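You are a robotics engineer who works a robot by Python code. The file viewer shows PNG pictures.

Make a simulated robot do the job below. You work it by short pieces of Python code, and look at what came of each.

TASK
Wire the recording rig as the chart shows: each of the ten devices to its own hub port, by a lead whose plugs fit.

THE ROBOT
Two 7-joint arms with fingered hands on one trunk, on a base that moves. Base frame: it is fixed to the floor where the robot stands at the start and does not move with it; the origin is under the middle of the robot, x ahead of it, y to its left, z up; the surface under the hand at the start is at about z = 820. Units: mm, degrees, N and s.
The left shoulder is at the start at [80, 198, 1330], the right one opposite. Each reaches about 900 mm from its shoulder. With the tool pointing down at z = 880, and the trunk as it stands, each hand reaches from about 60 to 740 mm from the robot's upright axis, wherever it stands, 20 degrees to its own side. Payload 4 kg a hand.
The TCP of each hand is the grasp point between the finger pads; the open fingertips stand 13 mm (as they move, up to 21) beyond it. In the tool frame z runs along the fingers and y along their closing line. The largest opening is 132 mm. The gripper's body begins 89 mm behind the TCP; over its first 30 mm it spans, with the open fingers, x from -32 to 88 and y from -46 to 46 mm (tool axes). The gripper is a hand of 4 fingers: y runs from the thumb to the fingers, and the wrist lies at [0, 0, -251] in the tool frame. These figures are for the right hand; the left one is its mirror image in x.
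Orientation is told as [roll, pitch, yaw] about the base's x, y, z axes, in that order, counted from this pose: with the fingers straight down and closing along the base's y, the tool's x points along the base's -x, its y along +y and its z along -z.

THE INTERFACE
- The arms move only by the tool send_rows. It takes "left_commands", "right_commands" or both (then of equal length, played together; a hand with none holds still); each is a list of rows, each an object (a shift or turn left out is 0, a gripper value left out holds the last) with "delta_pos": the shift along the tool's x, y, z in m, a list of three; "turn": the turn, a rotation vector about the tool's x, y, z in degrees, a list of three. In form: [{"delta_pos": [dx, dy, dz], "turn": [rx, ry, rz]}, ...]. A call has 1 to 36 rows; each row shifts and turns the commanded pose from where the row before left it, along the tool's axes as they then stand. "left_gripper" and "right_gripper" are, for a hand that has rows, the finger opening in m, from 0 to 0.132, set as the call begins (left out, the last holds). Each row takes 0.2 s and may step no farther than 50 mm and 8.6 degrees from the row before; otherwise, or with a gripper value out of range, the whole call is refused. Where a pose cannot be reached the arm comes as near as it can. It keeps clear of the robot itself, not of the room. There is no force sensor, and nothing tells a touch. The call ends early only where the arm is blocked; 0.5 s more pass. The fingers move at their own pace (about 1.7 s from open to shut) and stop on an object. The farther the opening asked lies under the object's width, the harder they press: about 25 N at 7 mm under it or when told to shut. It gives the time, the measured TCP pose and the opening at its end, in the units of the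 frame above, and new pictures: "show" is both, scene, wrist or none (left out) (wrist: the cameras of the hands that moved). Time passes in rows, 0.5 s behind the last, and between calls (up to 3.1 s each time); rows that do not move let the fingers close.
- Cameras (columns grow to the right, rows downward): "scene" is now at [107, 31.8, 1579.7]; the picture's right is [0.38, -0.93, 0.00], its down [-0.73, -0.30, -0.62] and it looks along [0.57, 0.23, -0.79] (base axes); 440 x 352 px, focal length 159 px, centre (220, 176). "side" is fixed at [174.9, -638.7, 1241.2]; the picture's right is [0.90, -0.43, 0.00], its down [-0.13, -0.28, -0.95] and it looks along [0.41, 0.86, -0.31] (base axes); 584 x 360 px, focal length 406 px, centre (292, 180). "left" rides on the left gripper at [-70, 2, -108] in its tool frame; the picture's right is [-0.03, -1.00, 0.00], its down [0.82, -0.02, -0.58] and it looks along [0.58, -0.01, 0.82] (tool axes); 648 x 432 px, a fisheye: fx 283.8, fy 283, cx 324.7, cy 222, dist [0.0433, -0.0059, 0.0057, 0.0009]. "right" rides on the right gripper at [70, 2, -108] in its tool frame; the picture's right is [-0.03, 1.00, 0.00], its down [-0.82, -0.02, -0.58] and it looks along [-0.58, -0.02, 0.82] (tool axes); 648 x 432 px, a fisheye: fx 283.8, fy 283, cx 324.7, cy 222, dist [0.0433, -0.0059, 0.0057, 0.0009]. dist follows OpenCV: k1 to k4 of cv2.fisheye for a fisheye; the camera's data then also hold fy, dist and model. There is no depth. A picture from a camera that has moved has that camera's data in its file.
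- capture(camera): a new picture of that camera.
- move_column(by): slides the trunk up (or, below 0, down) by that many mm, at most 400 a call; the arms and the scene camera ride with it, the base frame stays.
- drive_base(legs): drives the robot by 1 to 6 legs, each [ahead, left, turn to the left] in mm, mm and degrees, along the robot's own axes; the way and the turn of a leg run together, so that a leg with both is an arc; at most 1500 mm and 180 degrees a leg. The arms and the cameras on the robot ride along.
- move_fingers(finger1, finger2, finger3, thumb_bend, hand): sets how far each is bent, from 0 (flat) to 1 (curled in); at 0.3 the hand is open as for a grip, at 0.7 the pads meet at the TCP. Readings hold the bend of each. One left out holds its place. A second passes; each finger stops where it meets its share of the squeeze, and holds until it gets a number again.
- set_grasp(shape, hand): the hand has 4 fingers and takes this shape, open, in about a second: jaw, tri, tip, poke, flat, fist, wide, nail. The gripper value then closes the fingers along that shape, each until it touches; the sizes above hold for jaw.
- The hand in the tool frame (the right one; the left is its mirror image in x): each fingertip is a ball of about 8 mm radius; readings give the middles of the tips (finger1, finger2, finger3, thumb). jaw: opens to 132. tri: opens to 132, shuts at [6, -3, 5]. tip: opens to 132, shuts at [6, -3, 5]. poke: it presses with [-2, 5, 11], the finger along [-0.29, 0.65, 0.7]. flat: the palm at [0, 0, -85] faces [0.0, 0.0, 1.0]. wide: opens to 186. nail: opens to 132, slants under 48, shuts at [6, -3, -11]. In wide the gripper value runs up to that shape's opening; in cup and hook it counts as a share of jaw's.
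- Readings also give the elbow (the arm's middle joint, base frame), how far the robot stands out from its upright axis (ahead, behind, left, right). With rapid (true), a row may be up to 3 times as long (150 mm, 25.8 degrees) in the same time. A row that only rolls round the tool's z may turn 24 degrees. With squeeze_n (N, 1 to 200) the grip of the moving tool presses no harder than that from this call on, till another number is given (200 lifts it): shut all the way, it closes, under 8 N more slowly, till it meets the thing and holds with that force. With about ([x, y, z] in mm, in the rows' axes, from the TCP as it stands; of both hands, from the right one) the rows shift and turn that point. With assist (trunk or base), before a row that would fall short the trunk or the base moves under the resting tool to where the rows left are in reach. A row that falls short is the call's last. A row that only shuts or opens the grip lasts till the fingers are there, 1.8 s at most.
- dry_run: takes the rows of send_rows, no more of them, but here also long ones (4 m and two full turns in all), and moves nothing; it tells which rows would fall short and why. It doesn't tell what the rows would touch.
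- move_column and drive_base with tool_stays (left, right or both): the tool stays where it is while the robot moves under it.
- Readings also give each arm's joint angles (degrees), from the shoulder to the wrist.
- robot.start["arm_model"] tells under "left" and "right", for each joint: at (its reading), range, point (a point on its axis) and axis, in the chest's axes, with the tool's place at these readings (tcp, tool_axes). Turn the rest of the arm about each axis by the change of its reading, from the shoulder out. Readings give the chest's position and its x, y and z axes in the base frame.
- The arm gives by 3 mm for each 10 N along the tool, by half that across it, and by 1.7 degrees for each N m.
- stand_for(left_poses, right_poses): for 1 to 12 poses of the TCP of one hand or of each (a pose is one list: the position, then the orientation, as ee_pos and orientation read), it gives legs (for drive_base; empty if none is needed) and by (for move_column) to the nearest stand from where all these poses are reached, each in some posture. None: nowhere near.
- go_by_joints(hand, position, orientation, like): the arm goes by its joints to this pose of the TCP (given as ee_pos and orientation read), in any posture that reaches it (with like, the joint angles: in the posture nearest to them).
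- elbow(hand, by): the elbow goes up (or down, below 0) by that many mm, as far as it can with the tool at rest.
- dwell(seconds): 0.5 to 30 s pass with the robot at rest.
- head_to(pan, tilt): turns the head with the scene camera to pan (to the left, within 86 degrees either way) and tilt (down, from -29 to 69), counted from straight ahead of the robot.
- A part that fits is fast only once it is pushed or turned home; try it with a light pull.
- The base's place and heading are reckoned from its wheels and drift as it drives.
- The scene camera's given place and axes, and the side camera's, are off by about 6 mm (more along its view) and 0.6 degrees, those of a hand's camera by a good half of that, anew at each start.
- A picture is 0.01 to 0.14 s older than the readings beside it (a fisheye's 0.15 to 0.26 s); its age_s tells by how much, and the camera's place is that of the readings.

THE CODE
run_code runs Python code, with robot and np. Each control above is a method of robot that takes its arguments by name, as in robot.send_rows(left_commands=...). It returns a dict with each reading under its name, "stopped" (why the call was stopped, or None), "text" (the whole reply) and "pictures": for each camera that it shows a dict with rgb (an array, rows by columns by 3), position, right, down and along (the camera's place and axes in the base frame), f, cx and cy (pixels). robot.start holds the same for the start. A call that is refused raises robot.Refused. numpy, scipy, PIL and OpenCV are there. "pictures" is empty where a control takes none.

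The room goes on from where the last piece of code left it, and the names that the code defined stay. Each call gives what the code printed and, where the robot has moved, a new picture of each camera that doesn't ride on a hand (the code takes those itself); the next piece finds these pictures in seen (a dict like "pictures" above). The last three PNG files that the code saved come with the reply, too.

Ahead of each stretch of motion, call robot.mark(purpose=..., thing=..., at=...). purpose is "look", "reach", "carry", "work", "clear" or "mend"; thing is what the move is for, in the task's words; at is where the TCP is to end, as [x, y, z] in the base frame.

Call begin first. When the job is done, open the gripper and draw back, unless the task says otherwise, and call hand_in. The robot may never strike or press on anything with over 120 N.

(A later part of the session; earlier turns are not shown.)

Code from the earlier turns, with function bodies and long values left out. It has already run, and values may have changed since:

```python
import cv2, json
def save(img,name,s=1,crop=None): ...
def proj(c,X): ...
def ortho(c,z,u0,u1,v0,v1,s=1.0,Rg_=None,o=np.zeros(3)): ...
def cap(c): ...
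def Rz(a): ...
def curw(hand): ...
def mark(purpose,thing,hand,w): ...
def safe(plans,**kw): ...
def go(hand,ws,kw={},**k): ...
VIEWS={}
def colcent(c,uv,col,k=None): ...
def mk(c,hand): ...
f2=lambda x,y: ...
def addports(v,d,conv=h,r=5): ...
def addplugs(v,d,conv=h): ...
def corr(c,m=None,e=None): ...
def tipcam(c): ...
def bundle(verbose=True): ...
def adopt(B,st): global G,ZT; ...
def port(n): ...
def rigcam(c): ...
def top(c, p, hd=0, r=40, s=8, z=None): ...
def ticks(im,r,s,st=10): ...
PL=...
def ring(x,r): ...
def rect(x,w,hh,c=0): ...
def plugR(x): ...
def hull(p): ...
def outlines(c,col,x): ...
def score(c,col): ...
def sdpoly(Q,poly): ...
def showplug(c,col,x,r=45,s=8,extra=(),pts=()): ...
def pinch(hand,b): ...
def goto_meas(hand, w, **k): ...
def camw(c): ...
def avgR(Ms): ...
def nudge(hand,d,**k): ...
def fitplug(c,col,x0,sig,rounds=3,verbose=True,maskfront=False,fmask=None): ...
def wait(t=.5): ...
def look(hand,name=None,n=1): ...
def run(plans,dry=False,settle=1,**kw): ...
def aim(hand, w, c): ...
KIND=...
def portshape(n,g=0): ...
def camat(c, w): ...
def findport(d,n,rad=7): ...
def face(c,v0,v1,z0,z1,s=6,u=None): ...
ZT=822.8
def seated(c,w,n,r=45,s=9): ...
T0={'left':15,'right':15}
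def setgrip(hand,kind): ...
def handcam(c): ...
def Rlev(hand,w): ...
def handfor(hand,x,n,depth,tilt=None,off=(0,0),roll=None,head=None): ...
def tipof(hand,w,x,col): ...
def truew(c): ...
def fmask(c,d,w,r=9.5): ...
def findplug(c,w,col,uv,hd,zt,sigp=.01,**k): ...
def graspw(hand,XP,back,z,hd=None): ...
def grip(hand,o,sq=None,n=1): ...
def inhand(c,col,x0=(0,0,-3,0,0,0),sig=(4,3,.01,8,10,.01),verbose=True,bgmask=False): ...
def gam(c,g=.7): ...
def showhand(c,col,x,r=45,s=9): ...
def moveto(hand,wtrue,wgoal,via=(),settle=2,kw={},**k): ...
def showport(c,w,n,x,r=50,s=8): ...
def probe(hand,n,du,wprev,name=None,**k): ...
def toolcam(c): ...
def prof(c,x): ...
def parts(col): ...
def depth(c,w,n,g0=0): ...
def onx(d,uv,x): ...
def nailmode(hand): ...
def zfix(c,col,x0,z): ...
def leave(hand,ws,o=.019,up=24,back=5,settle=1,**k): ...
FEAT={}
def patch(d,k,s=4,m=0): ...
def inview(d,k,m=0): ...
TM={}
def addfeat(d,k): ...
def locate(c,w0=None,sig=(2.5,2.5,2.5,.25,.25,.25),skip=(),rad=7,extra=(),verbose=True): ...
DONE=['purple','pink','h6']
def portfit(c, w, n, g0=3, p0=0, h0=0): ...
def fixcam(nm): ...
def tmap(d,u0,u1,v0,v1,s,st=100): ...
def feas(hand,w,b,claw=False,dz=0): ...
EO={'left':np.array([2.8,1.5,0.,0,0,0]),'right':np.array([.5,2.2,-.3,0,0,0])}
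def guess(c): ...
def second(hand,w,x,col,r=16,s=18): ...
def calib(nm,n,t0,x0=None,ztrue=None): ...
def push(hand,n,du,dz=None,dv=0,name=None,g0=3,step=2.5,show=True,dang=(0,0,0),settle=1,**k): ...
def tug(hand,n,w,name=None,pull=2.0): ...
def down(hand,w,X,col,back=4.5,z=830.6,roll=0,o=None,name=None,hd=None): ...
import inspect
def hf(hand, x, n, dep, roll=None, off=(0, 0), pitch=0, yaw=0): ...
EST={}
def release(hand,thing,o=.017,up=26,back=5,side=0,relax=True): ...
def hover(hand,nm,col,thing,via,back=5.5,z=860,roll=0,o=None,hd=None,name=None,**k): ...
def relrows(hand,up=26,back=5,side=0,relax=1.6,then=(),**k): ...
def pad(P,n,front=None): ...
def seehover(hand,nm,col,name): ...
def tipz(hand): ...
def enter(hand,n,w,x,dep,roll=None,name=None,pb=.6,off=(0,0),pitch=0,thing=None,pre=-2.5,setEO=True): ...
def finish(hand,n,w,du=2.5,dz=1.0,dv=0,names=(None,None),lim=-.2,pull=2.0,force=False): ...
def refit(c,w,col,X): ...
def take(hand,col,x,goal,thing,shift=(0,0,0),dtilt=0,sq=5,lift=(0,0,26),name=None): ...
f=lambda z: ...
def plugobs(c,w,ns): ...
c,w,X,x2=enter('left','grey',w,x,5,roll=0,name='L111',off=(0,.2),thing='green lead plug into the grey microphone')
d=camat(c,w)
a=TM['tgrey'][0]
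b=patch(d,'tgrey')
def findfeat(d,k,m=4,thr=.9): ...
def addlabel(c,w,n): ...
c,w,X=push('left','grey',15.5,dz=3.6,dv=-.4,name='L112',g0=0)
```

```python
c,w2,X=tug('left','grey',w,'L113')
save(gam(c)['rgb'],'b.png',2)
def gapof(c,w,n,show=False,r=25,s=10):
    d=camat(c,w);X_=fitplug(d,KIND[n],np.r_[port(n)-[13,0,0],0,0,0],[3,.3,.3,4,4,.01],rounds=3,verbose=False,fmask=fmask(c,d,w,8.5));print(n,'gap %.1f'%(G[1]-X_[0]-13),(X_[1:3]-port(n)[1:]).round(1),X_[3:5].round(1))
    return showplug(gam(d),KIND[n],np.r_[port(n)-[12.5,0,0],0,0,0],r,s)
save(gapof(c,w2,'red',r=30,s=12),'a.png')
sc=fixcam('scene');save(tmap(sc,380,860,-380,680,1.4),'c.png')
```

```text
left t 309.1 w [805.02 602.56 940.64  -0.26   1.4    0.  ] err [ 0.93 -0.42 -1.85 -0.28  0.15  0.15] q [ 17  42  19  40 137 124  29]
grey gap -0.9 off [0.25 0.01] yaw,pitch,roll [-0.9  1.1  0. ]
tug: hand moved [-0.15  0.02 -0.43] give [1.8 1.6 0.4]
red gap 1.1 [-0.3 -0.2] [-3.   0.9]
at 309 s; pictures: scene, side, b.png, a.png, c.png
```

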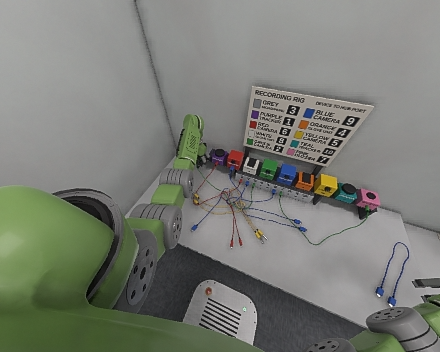

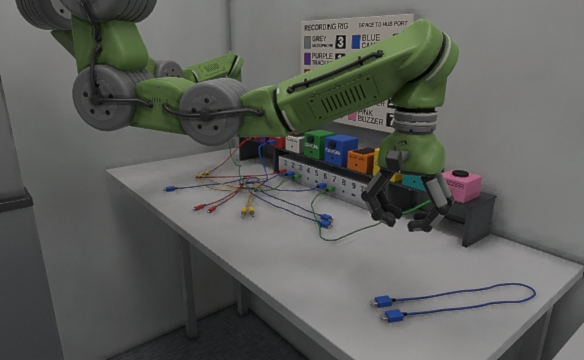

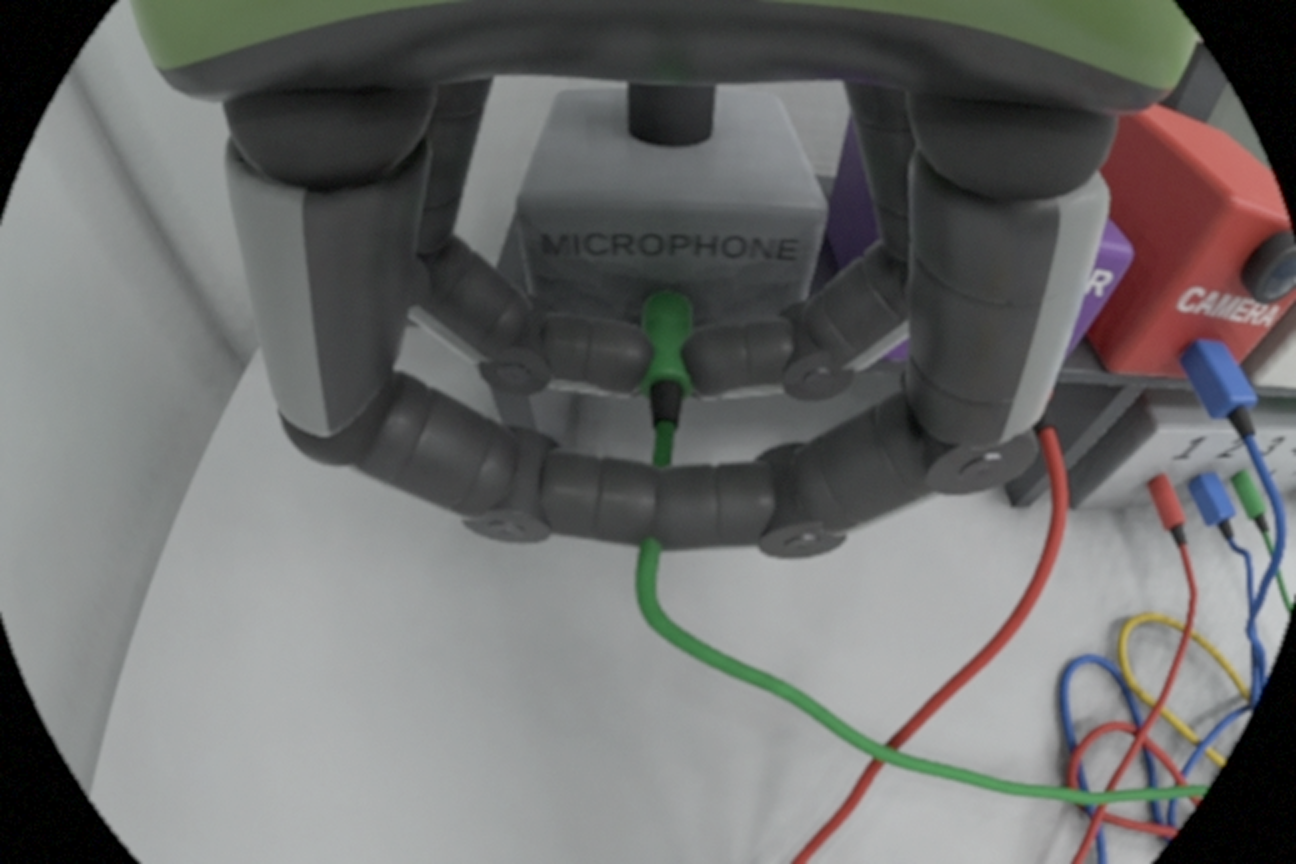

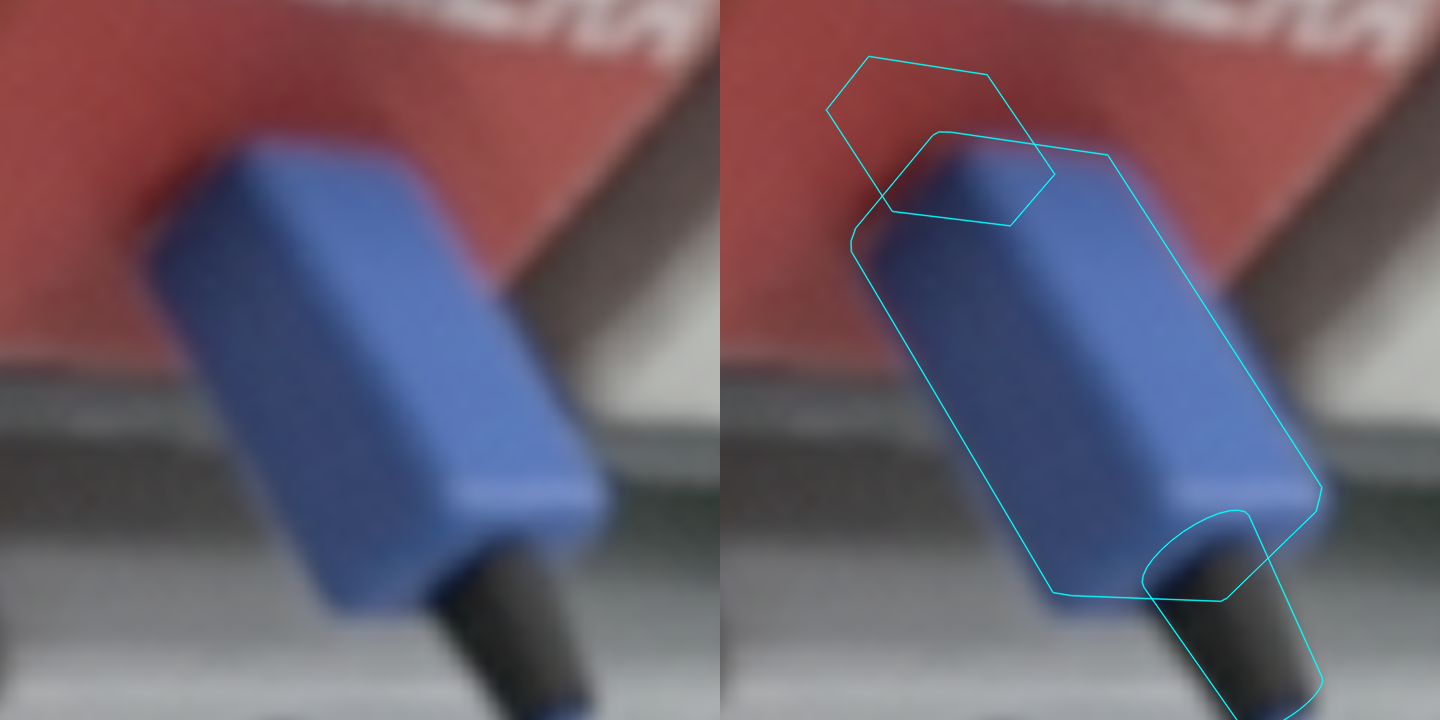

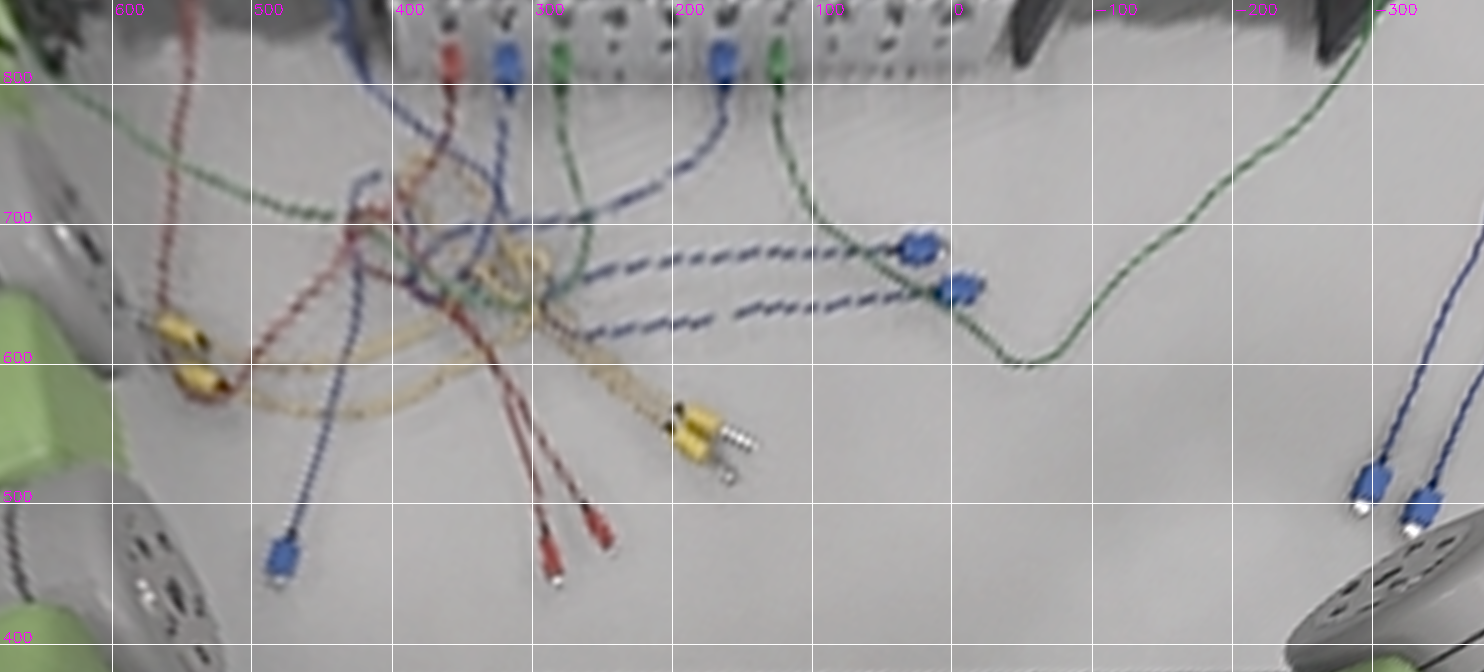

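```python
DONE.append('grey')
def topview(k,n,s=12):
    v=VIEWS[k];d=camat(v,v['w']);p=port(n);z=p[2]+PL[KIND[n]]['r']
    im=ortho(gam(d),z,G[1]-40,G[1]+6,p[1]-14,p[1]+14,s,np.eye(3)).copy()
    for uu,cl in ((0,(0,255,0)),(-26,(255,255,0))): y=int((6-uu)*s);im[y,:40]=cl;im[y,-40:]=cl
    cv2.putText(im,k+' '+n,(5,20),0,.7,(255,0,255),2);return im
save(np.vstack([np.hstack([topview(*a) for a in [('L75','h2'),('L76','h2'),('R53','h6'),('L95','red'),('L96','red')]]),np.hstack([topview(*a) for a in [('L86','h2'),('L110','h2'),('R68','h6'),('R66','red'),('L110','red')]])]),'a.png')
```

```text
at 309 s; pictures: a.png
```

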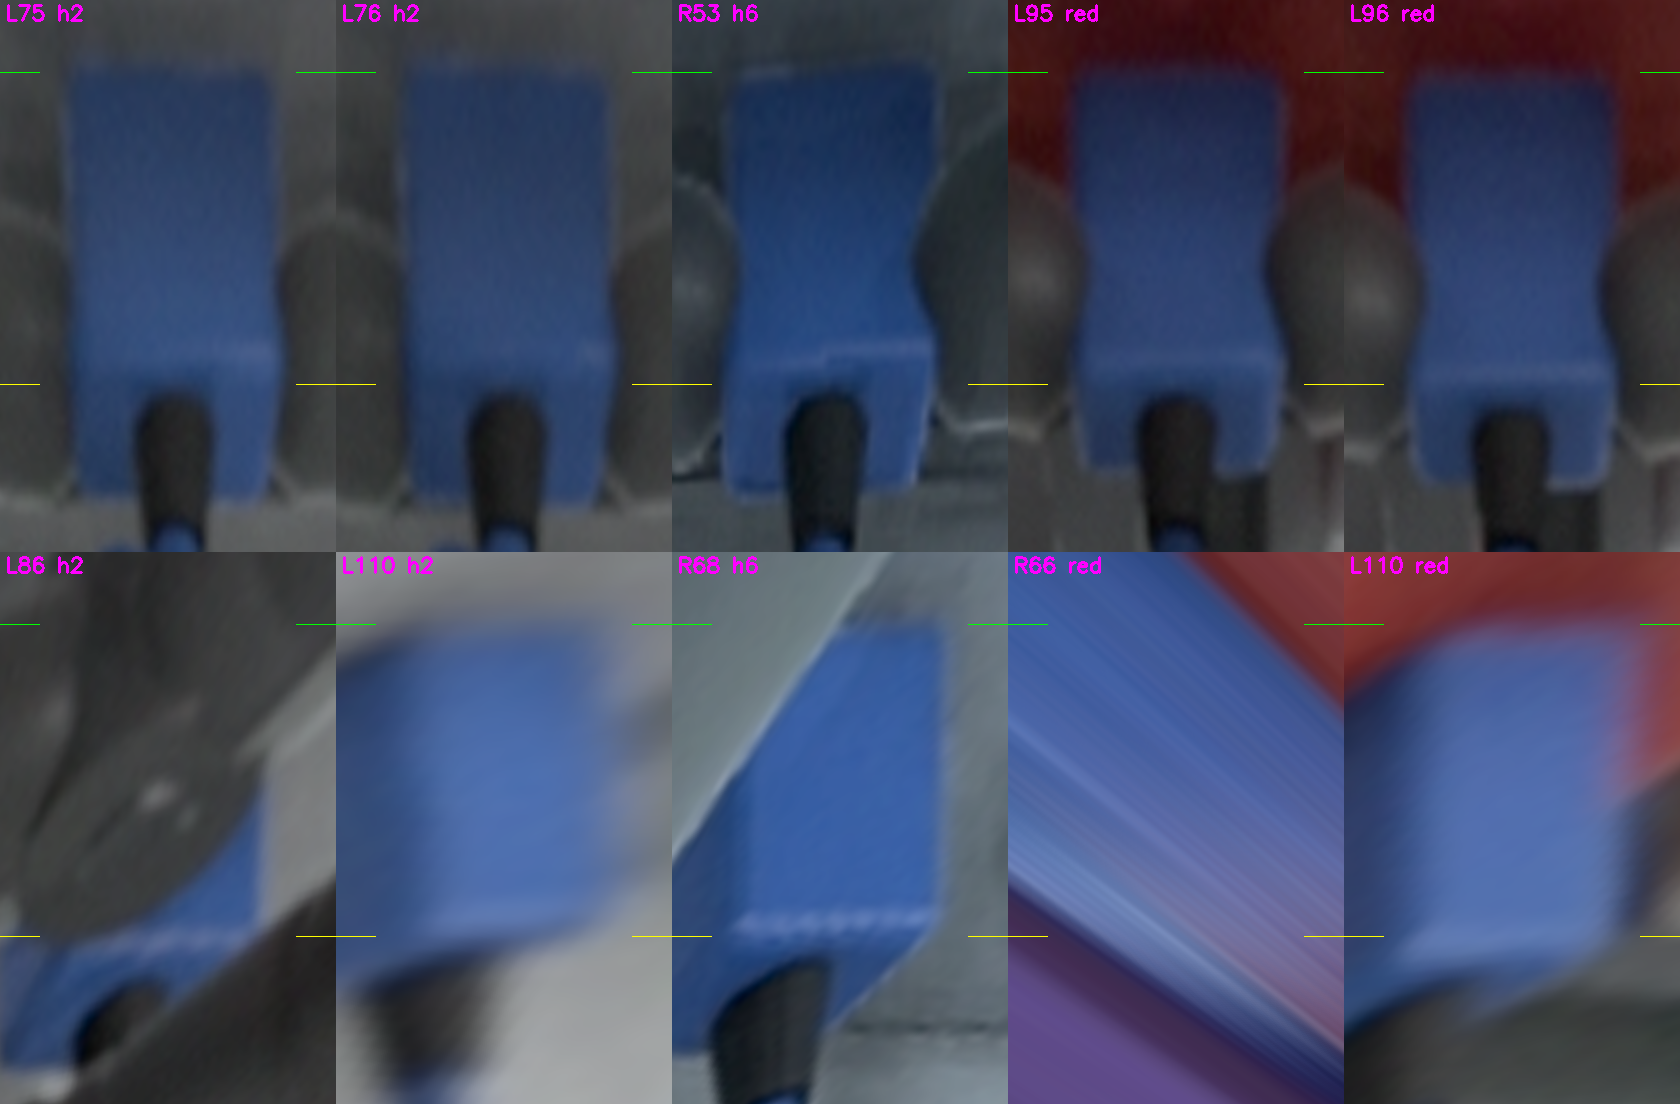

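```python
ims=[]
for k in ['L77','L60','L91','R66','L109','L110']:
    v=VIEWS[k];ww=v.get('w');ww=camw(v) if ww is None else ww
    im=tmap(camat(v,ww),570,790,240,480,2.6,50).copy();cv2.putText(im,k,(5,im.shape[0]-10),0,.8,(255,0,255),2);ims.append(im)
save(np.vstack([np.hstack(ims[:3]),np.hstack(ims[3:])]),'a.png')
print([k for k in VIEWS if 'w' not in VIEWS[k]])
```

```text
['L2', 'L3', 'R3', 'R0', 'L0', 'L1', 'S', 'L4', 'L5', 'L6', 'L7', 'L8', 'L9', 'L11', 'L12', 'L13', 'L15', 'L16', 'L17', 'L18', 'L19', 'L20', 'L21', 'L23', 'L24', 'L26', 'L27', 'L28', 'L29', 'L30', 'L31', 'L33', 'L37', 'R4', 'R5', 'R7', 'R7b', 'R8', 'R9', 'R11', 'R12', 'R13', 'R15', 'R16', 'R17', 'L38', 'R18', 'R20', 'R21', 'R25', 'R26', 'R28', 'R29', 'R30', 'R31', 'R32', 'R33', 'R34', 'R35', 'R40', 'L61', 'L62', 'L63', 'L64', 'L65', 'R63', 'R64', 'R65', 'L98', 'L99', 'L100', 'L101', 'L102', 'L103', 'L104', 'L105', 'L106', 'L107', 'L108', 'L109']
at 309 s; pictures: a.png
```

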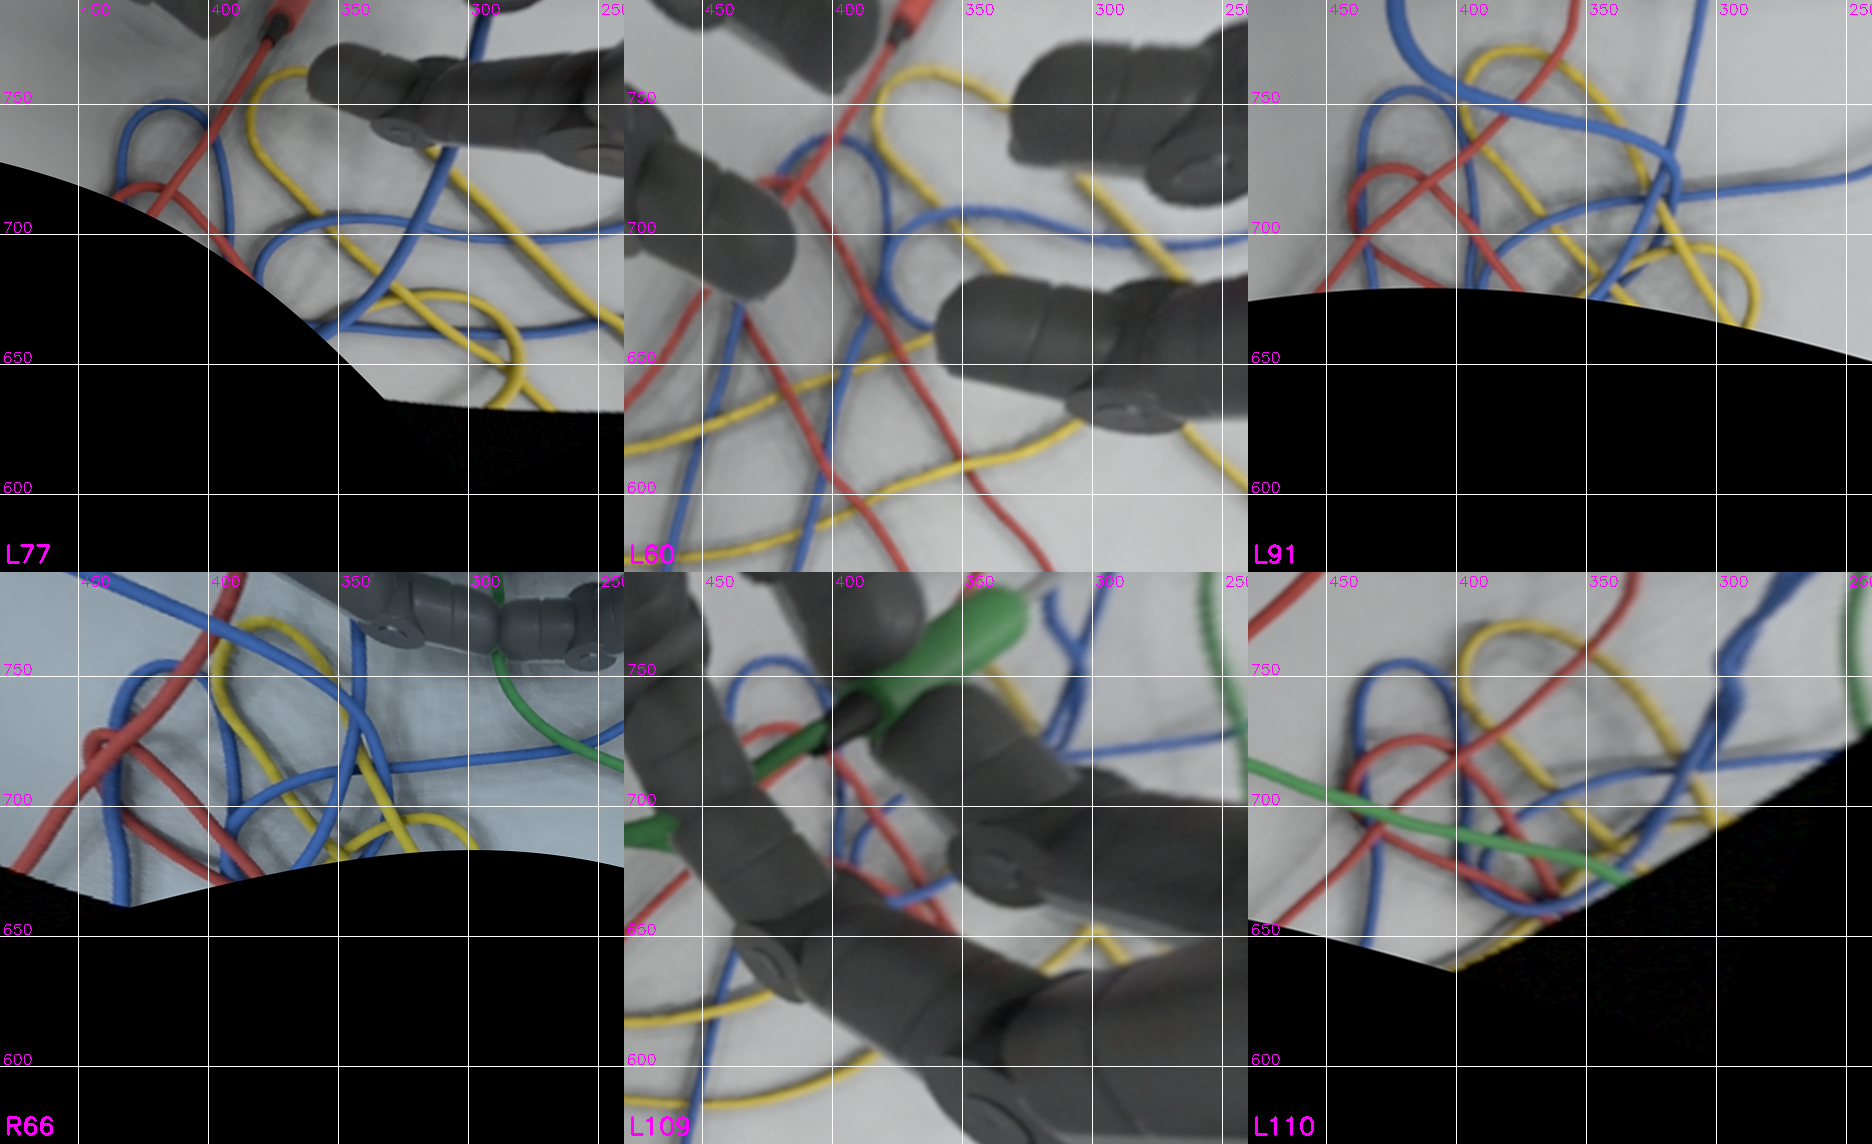

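```python
v=VIEWS['L97'];ww=v['w'];ims=[]
for nm,col,uv,hd in [('YB1','yellow',(228,407),65),('YB2','yellow',(272,406),72),('BD1','blue',(442,377),165)]:
    EST[nm]=findplug(v,ww,col,uv,hd,ZT-1,verbose=False);print(nm,EST[nm]);ims.append(showplug(gam(camat(v,ww)),col,EST[nm],40,6)[:,480:])
v=VIEWS['L109'];ww=locate(v,camw(v))
for nm,col,uv,hd in [('YB1','yellow',(297,411),65),('YB2','yellow',(350,420),72)]:
    try: print(nm,findplug(v,ww,col,uv,hd,ZT-1,verbose=False))
    except Exception as e: print(e)
save(np.hstack(ims),'a.png')
save(tmap(camat(VIEWS['L97'],VIEWS['L97']['w']),520,720,430,630,4,50),'b.png')
```

```text
YB1 [641.66 559.23 828.8   67.62   0.    -0.  ]
YB2 [608.11 545.01 828.8   69.38   0.     0.  ]
BD1 [477.33 486.14 826.8  162.22  -0.     0.  ]
loc [680.99 469.62 947.91 -55.72   1.87  -0.07] +- [1.61 1.12 1.35] vs read [-2.47 -1.55  0.41] h4:0.1 h5:0.1 h8:10.3 h9:0.3 h10:0.3 d2:0.0 d3:0.2
YB1 [639.13 560.26 828.8   68.52  -0.    -0.  ]
YB2 [605.66 546.15 828.8   69.66  -0.     0.  ]
at 309 s; pictures: a.png, b.png
```

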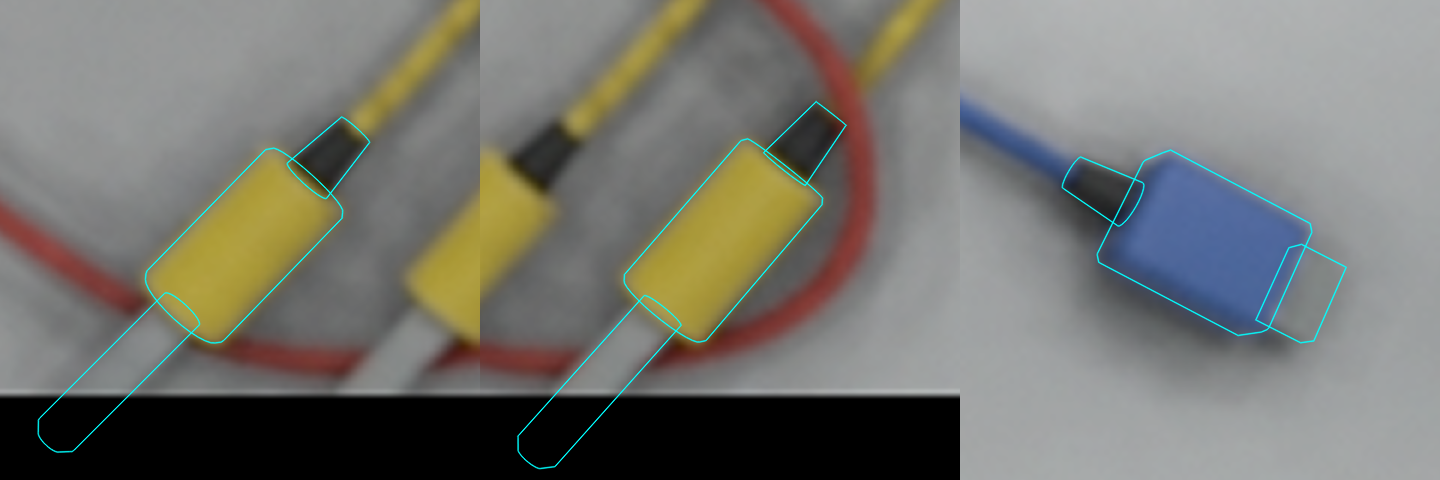

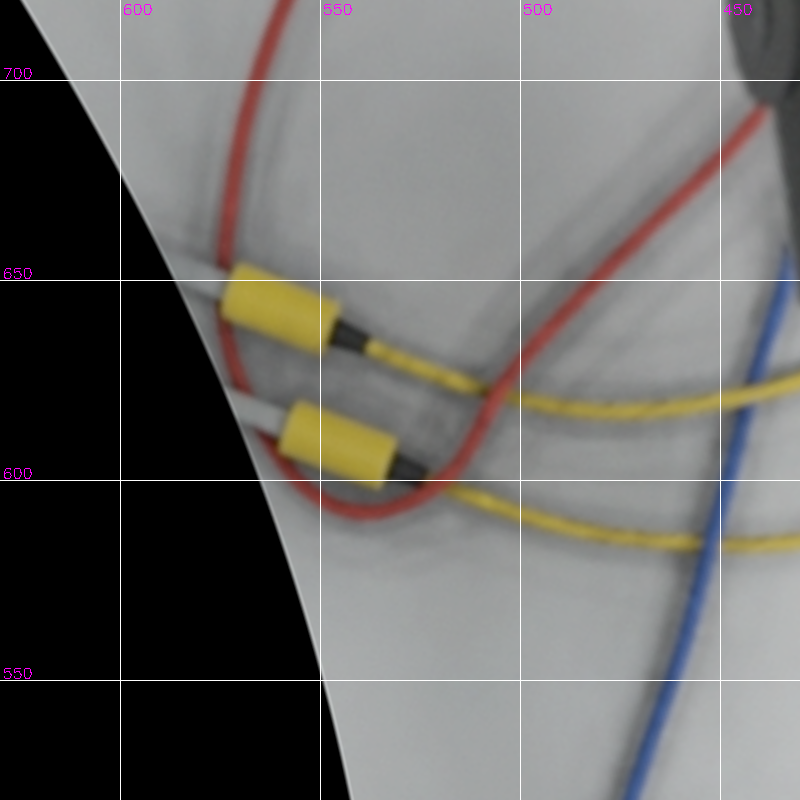

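```python
T0['left']=-1;EO['left'][:3]=[2.5,1.5,-1.5]
EST['YB1']=np.array([641,559.5,828.8,68,0,0])
wg=graspw('left',EST['YB1'],7,862);wg[5]=4;wg[:3]+=Rz(68)@[0,-3.5,0]
P=relrows('left',up=18,back=14,relax=1.6,then=[[730,595,958,15,1,0],[660,565,915,55,0,2],wg-EO['left']],step=36)
mark('reach','yellow lead plug for the white glove unit','left',np.r_[wg[:2],831,wg[3:]])
safe({'left':P},left_gripper=.022,settle=1)
c,w,X=seehover('left','YB1','yellow','L114')
X2=refit(c,w,'yellow',X);Y2=findplug(c,w,'yellow',EST['YB2'][:3],69,ZT)
```

```text
left t 312.6 w [642.19 550.52 862.45  68.06  -1.     4.3 ] err [ 3.06  0.33 -1.05  0.06 -0.    0.3 ] q [ 13   6  25  77 118 147  84]
no landmarks
plug [637.08 548.8  829.79  67.55  -0.     0.  ] +- [0.03 0.04 0.01 0.12 0.01 0.01] rms 0.138
YB1 [637.08 548.8  829.79  67.55  -0.     0.  ] moved [ -3.92 -10.7 ]
plug [638.34 554.57 819.14  67.66  -0.     0.  ] +- [0.06 0.19 0.34 0.14 0.01 0.01] rms 0.077
<string>:15: RuntimeWarning: divide by zero encountered in divide
<string>:15: RuntimeWarning: invalid value encountered in divide
Traceback (most recent call last):
  File "code206", line 8, in <module>
    X2=refit(c,w,'yellow',X);Y2=findplug(c,w,'yellow',EST['YB2'][:3],69,ZT)
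                                ~~~~~~~~^^^^^^^^^^^^^^^^^^^^^^^^^^^^^^^^^^^
  File "code54", line 11, in findplug
    return fitplug(d,col,[p[0],p[1],z,hd,0,0],[5,5,.01,20,sigp,.01],fmask=fmask(c,d,w),**k)
ValueError: Residuals are not finite in the initial point.
at 313 s; pictures: scene, side, a.png, b.png
```

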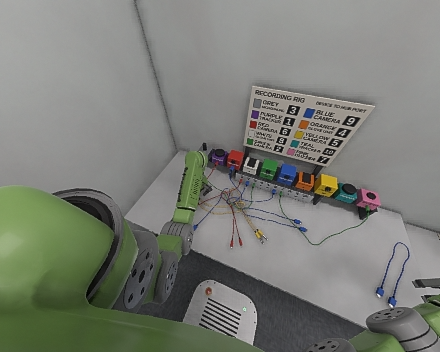

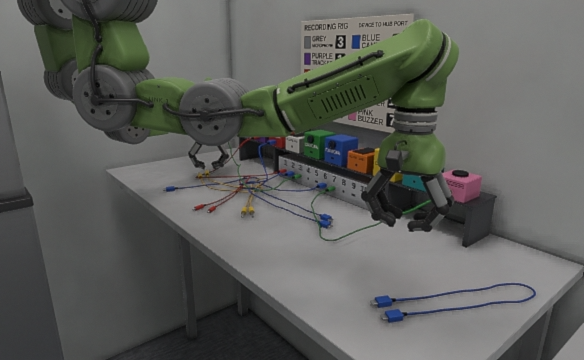

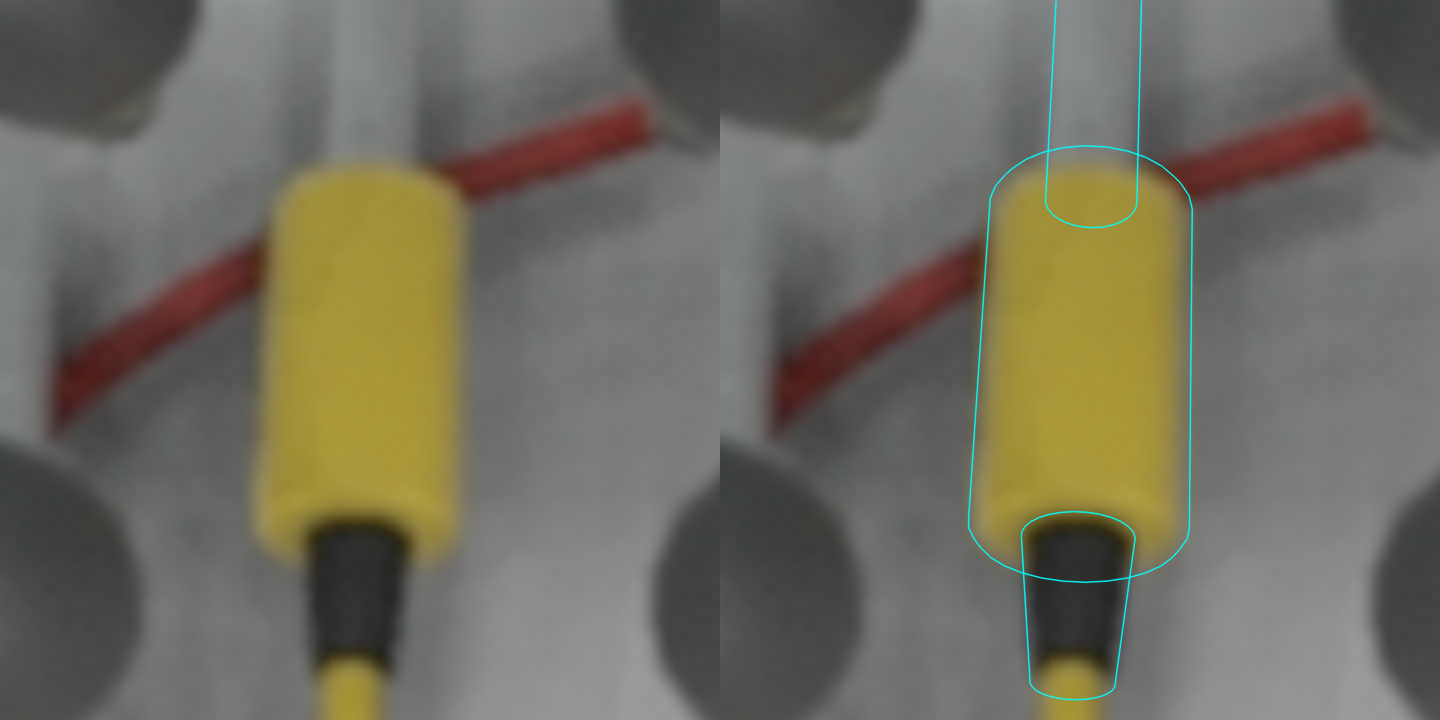

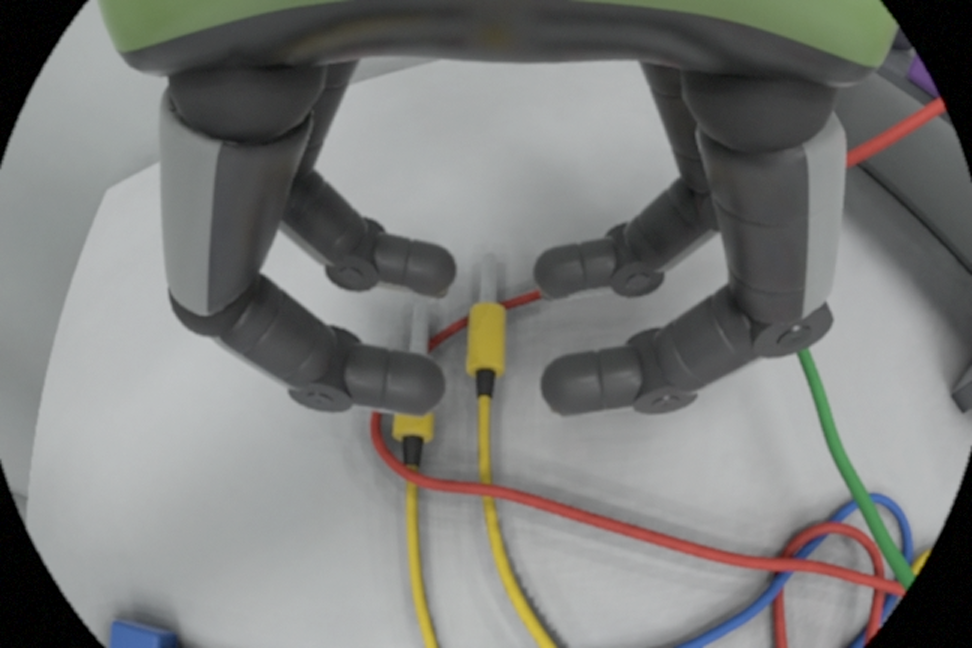

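```python
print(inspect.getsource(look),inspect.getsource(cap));print(c['age_s'],camw(c))
c=look('left','L115');w=guess(c);print(c['age_s'],camw(c),w)
X=findplug(c,w,'yellow',EST['YB1'][:3],68,820);X2=refit(c,w,'yellow',X)
save(showplug(gam(camat(c,w)),'yellow',X,45,8),'a.png')
```

```text
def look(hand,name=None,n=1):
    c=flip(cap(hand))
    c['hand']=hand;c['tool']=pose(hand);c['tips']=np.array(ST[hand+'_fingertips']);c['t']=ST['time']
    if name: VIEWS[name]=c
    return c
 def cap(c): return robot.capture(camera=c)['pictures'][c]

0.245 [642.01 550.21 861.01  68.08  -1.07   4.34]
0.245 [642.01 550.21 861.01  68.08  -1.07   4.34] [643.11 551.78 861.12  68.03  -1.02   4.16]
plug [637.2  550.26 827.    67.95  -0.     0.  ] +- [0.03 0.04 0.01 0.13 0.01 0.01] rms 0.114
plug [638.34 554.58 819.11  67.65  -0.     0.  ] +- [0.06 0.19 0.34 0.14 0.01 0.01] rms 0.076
at 313 s; pictures: a.png
```

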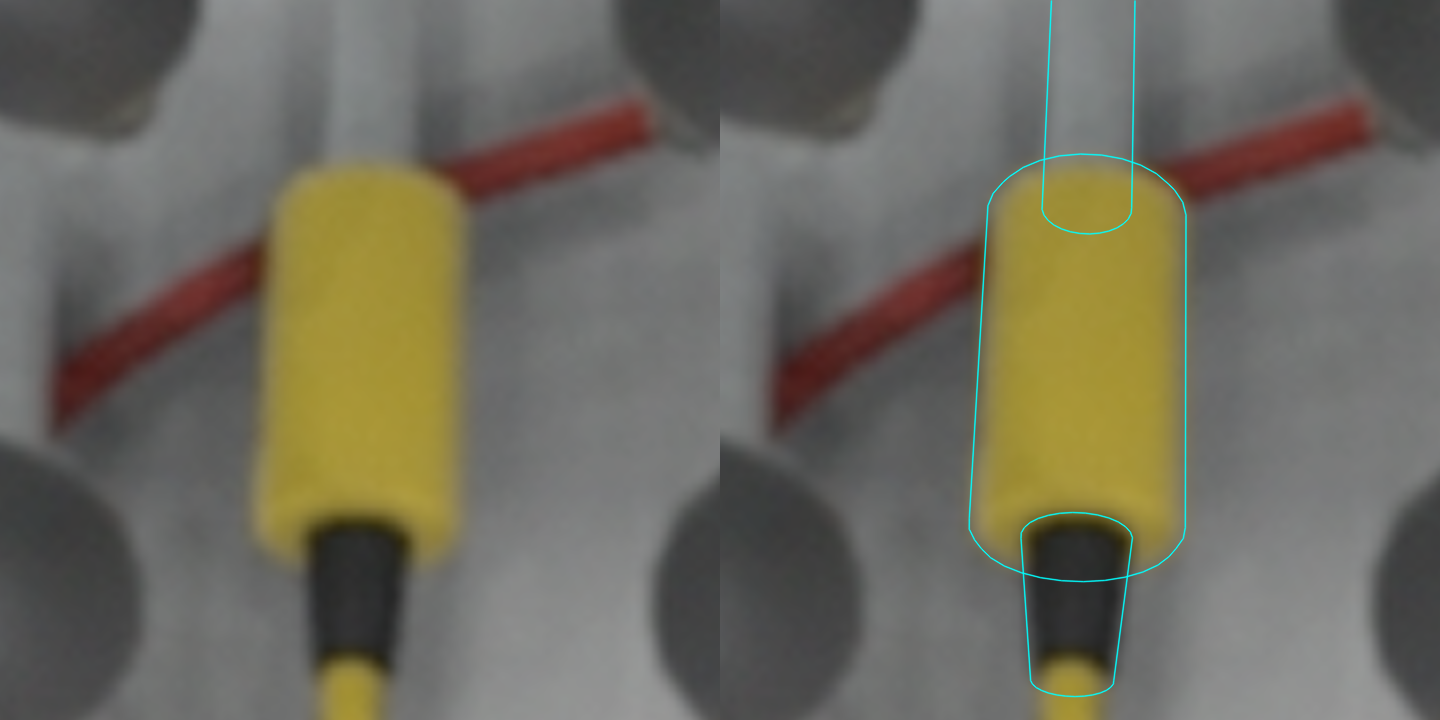

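```python
c0,w0_=c,w
go('left',[curw('left')+np.r_[Rz(68)@[-8,1.6,-15],0,0,0]],step=10,kw=dict(settle=1))
c=look('left','L116');w=guess(c);print(w)
for z_ in (816,820,823):
    print(z_,findplug(c0,w0_,'yellow',X[:3],68,z_,verbose=False)[:4],findplug(c,w,'yellow',X[:3],68,z_,verbose=False)[:4])
X=findplug(c,w,'yellow',X[:3],68,820);X2=refit(c,w,'yellow',X)
save(showplug(gam(camat(c,w)),'yellow',X,45,8),'a.png');save(gam(c)['rgb'],'b.png',1.5)
```

```text
left t 313.5 w [637.46 544.03 847.89  67.87  -0.9    4.2 ] err [ 2.82  0.65 -0.61 -0.13  0.1   0.2 ] q [ 13   6  23  78 122 144  87]
[638.38 545.   846.65  67.94  -0.99   4.11]
816 [637.8  552.43 823.    67.77] [639.17 555.85 823.    66.2 ]
820 [637.2  550.26 827.    67.95] [638.32 552.95 827.    66.25]
823 [636.77 548.74 829.99  68.08] [637.72 550.91 829.99  66.36]
plug [638.32 552.95 827.    66.25  -0.     0.  ] +- [0.03 0.04 0.01 0.12 0.01 0.01] rms 0.088
plug [639.   555.27 823.78  66.2    0.     0.  ] +- [0.06 0.2  0.27 0.13 0.01 0.01] rms 0.078
at 314 s; pictures: scene, side, a.png, b.png
```

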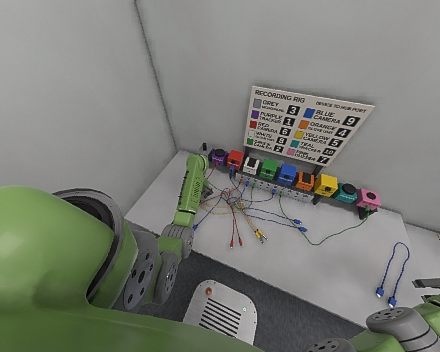

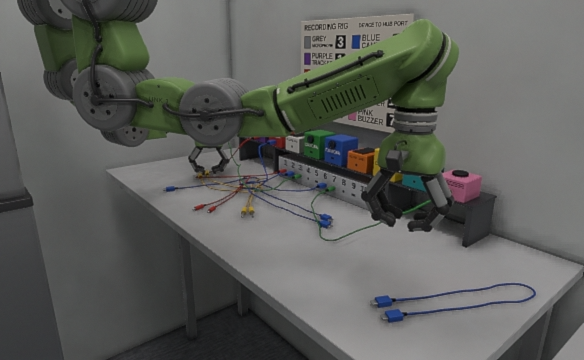

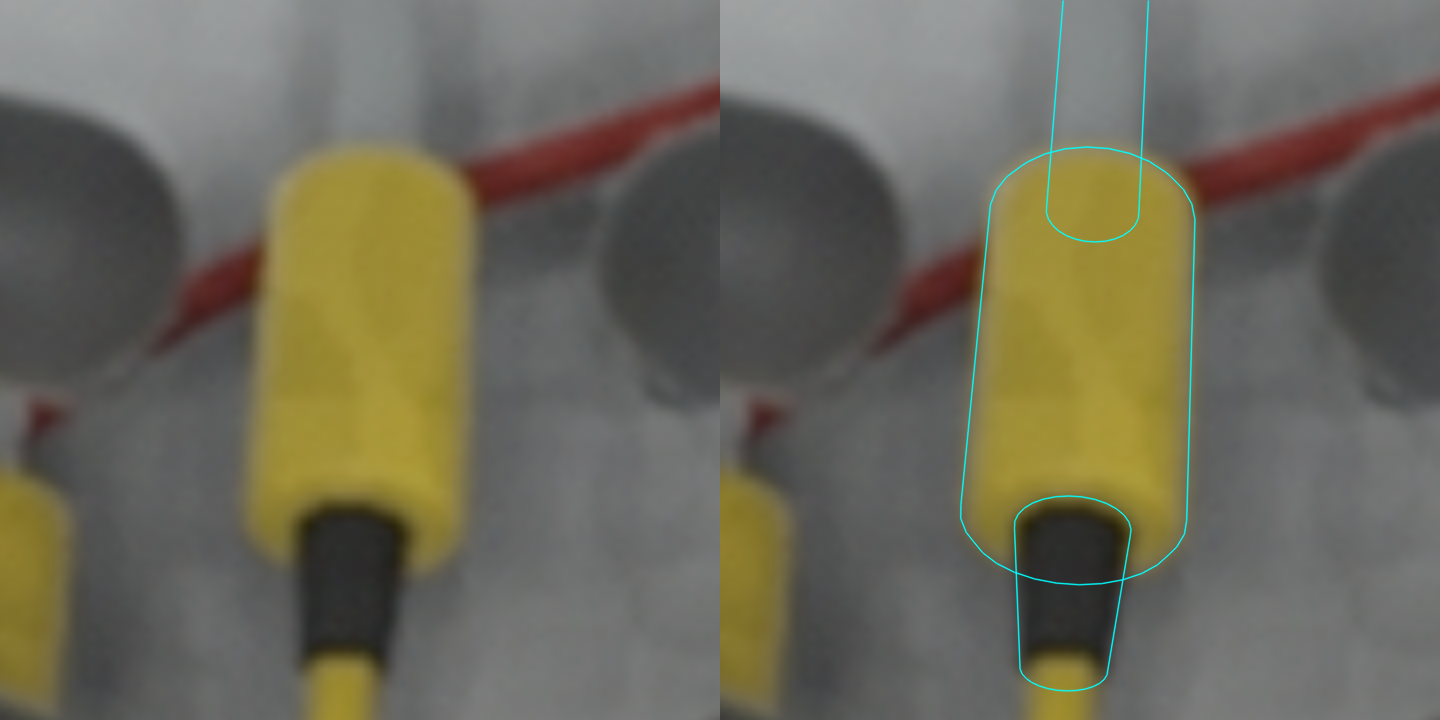

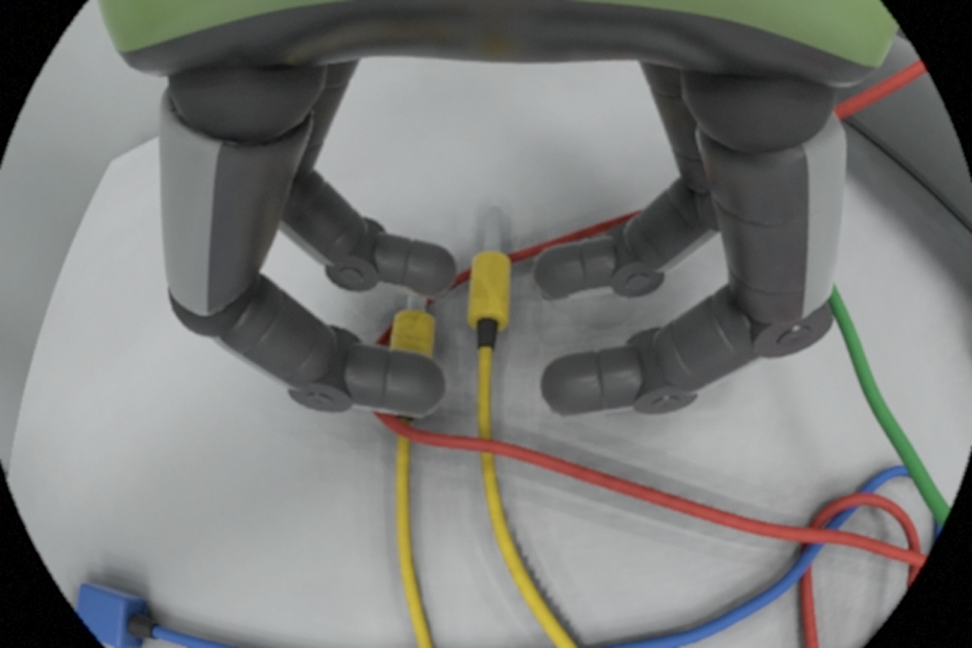

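```python
w0=curw('left');g_=lambda a,l,z:np.r_[w0[:2]+(Rz(68)@[a,l,0])[:2],z,w0[3:]]
safe({'left':np.array([g_(1,0,841),g_(1.5,0,835),g_(1.5,-1,833.5),g_(1.5,-7,833.5),g_(1.5,-14,833.3),g_(1.5,-19.5,833)])},settle=1)
c=look('left','L117');x=inhand(c,'yellow',[7,5,-6,0,0,0],sig=(5,4,2,12,3,.01));tipz('left')
save(showhand(c,'yellow',x,60,7),'a.png');save(gam(c)['rgb'],'b.png',1.5)
```

```text
left t 315.2 w [655.69 540.21 832.28  67.87  -0.9    4.3 ] err [ 2.41  2.75 -0.72 -0.13  0.1   0.3 ] q [ 12  11  18  75 126 137  93]
inhand [13.5   6.96 -7.26  3.71  8.34  0.  ] gap 22.7 tips y 181.9 ctr y 168.9 cord 2 rms 0.058
tip z [832.4, 830.9, 832.7, 834.2]
at 316 s; pictures: scene, side, a.png, b.png
```

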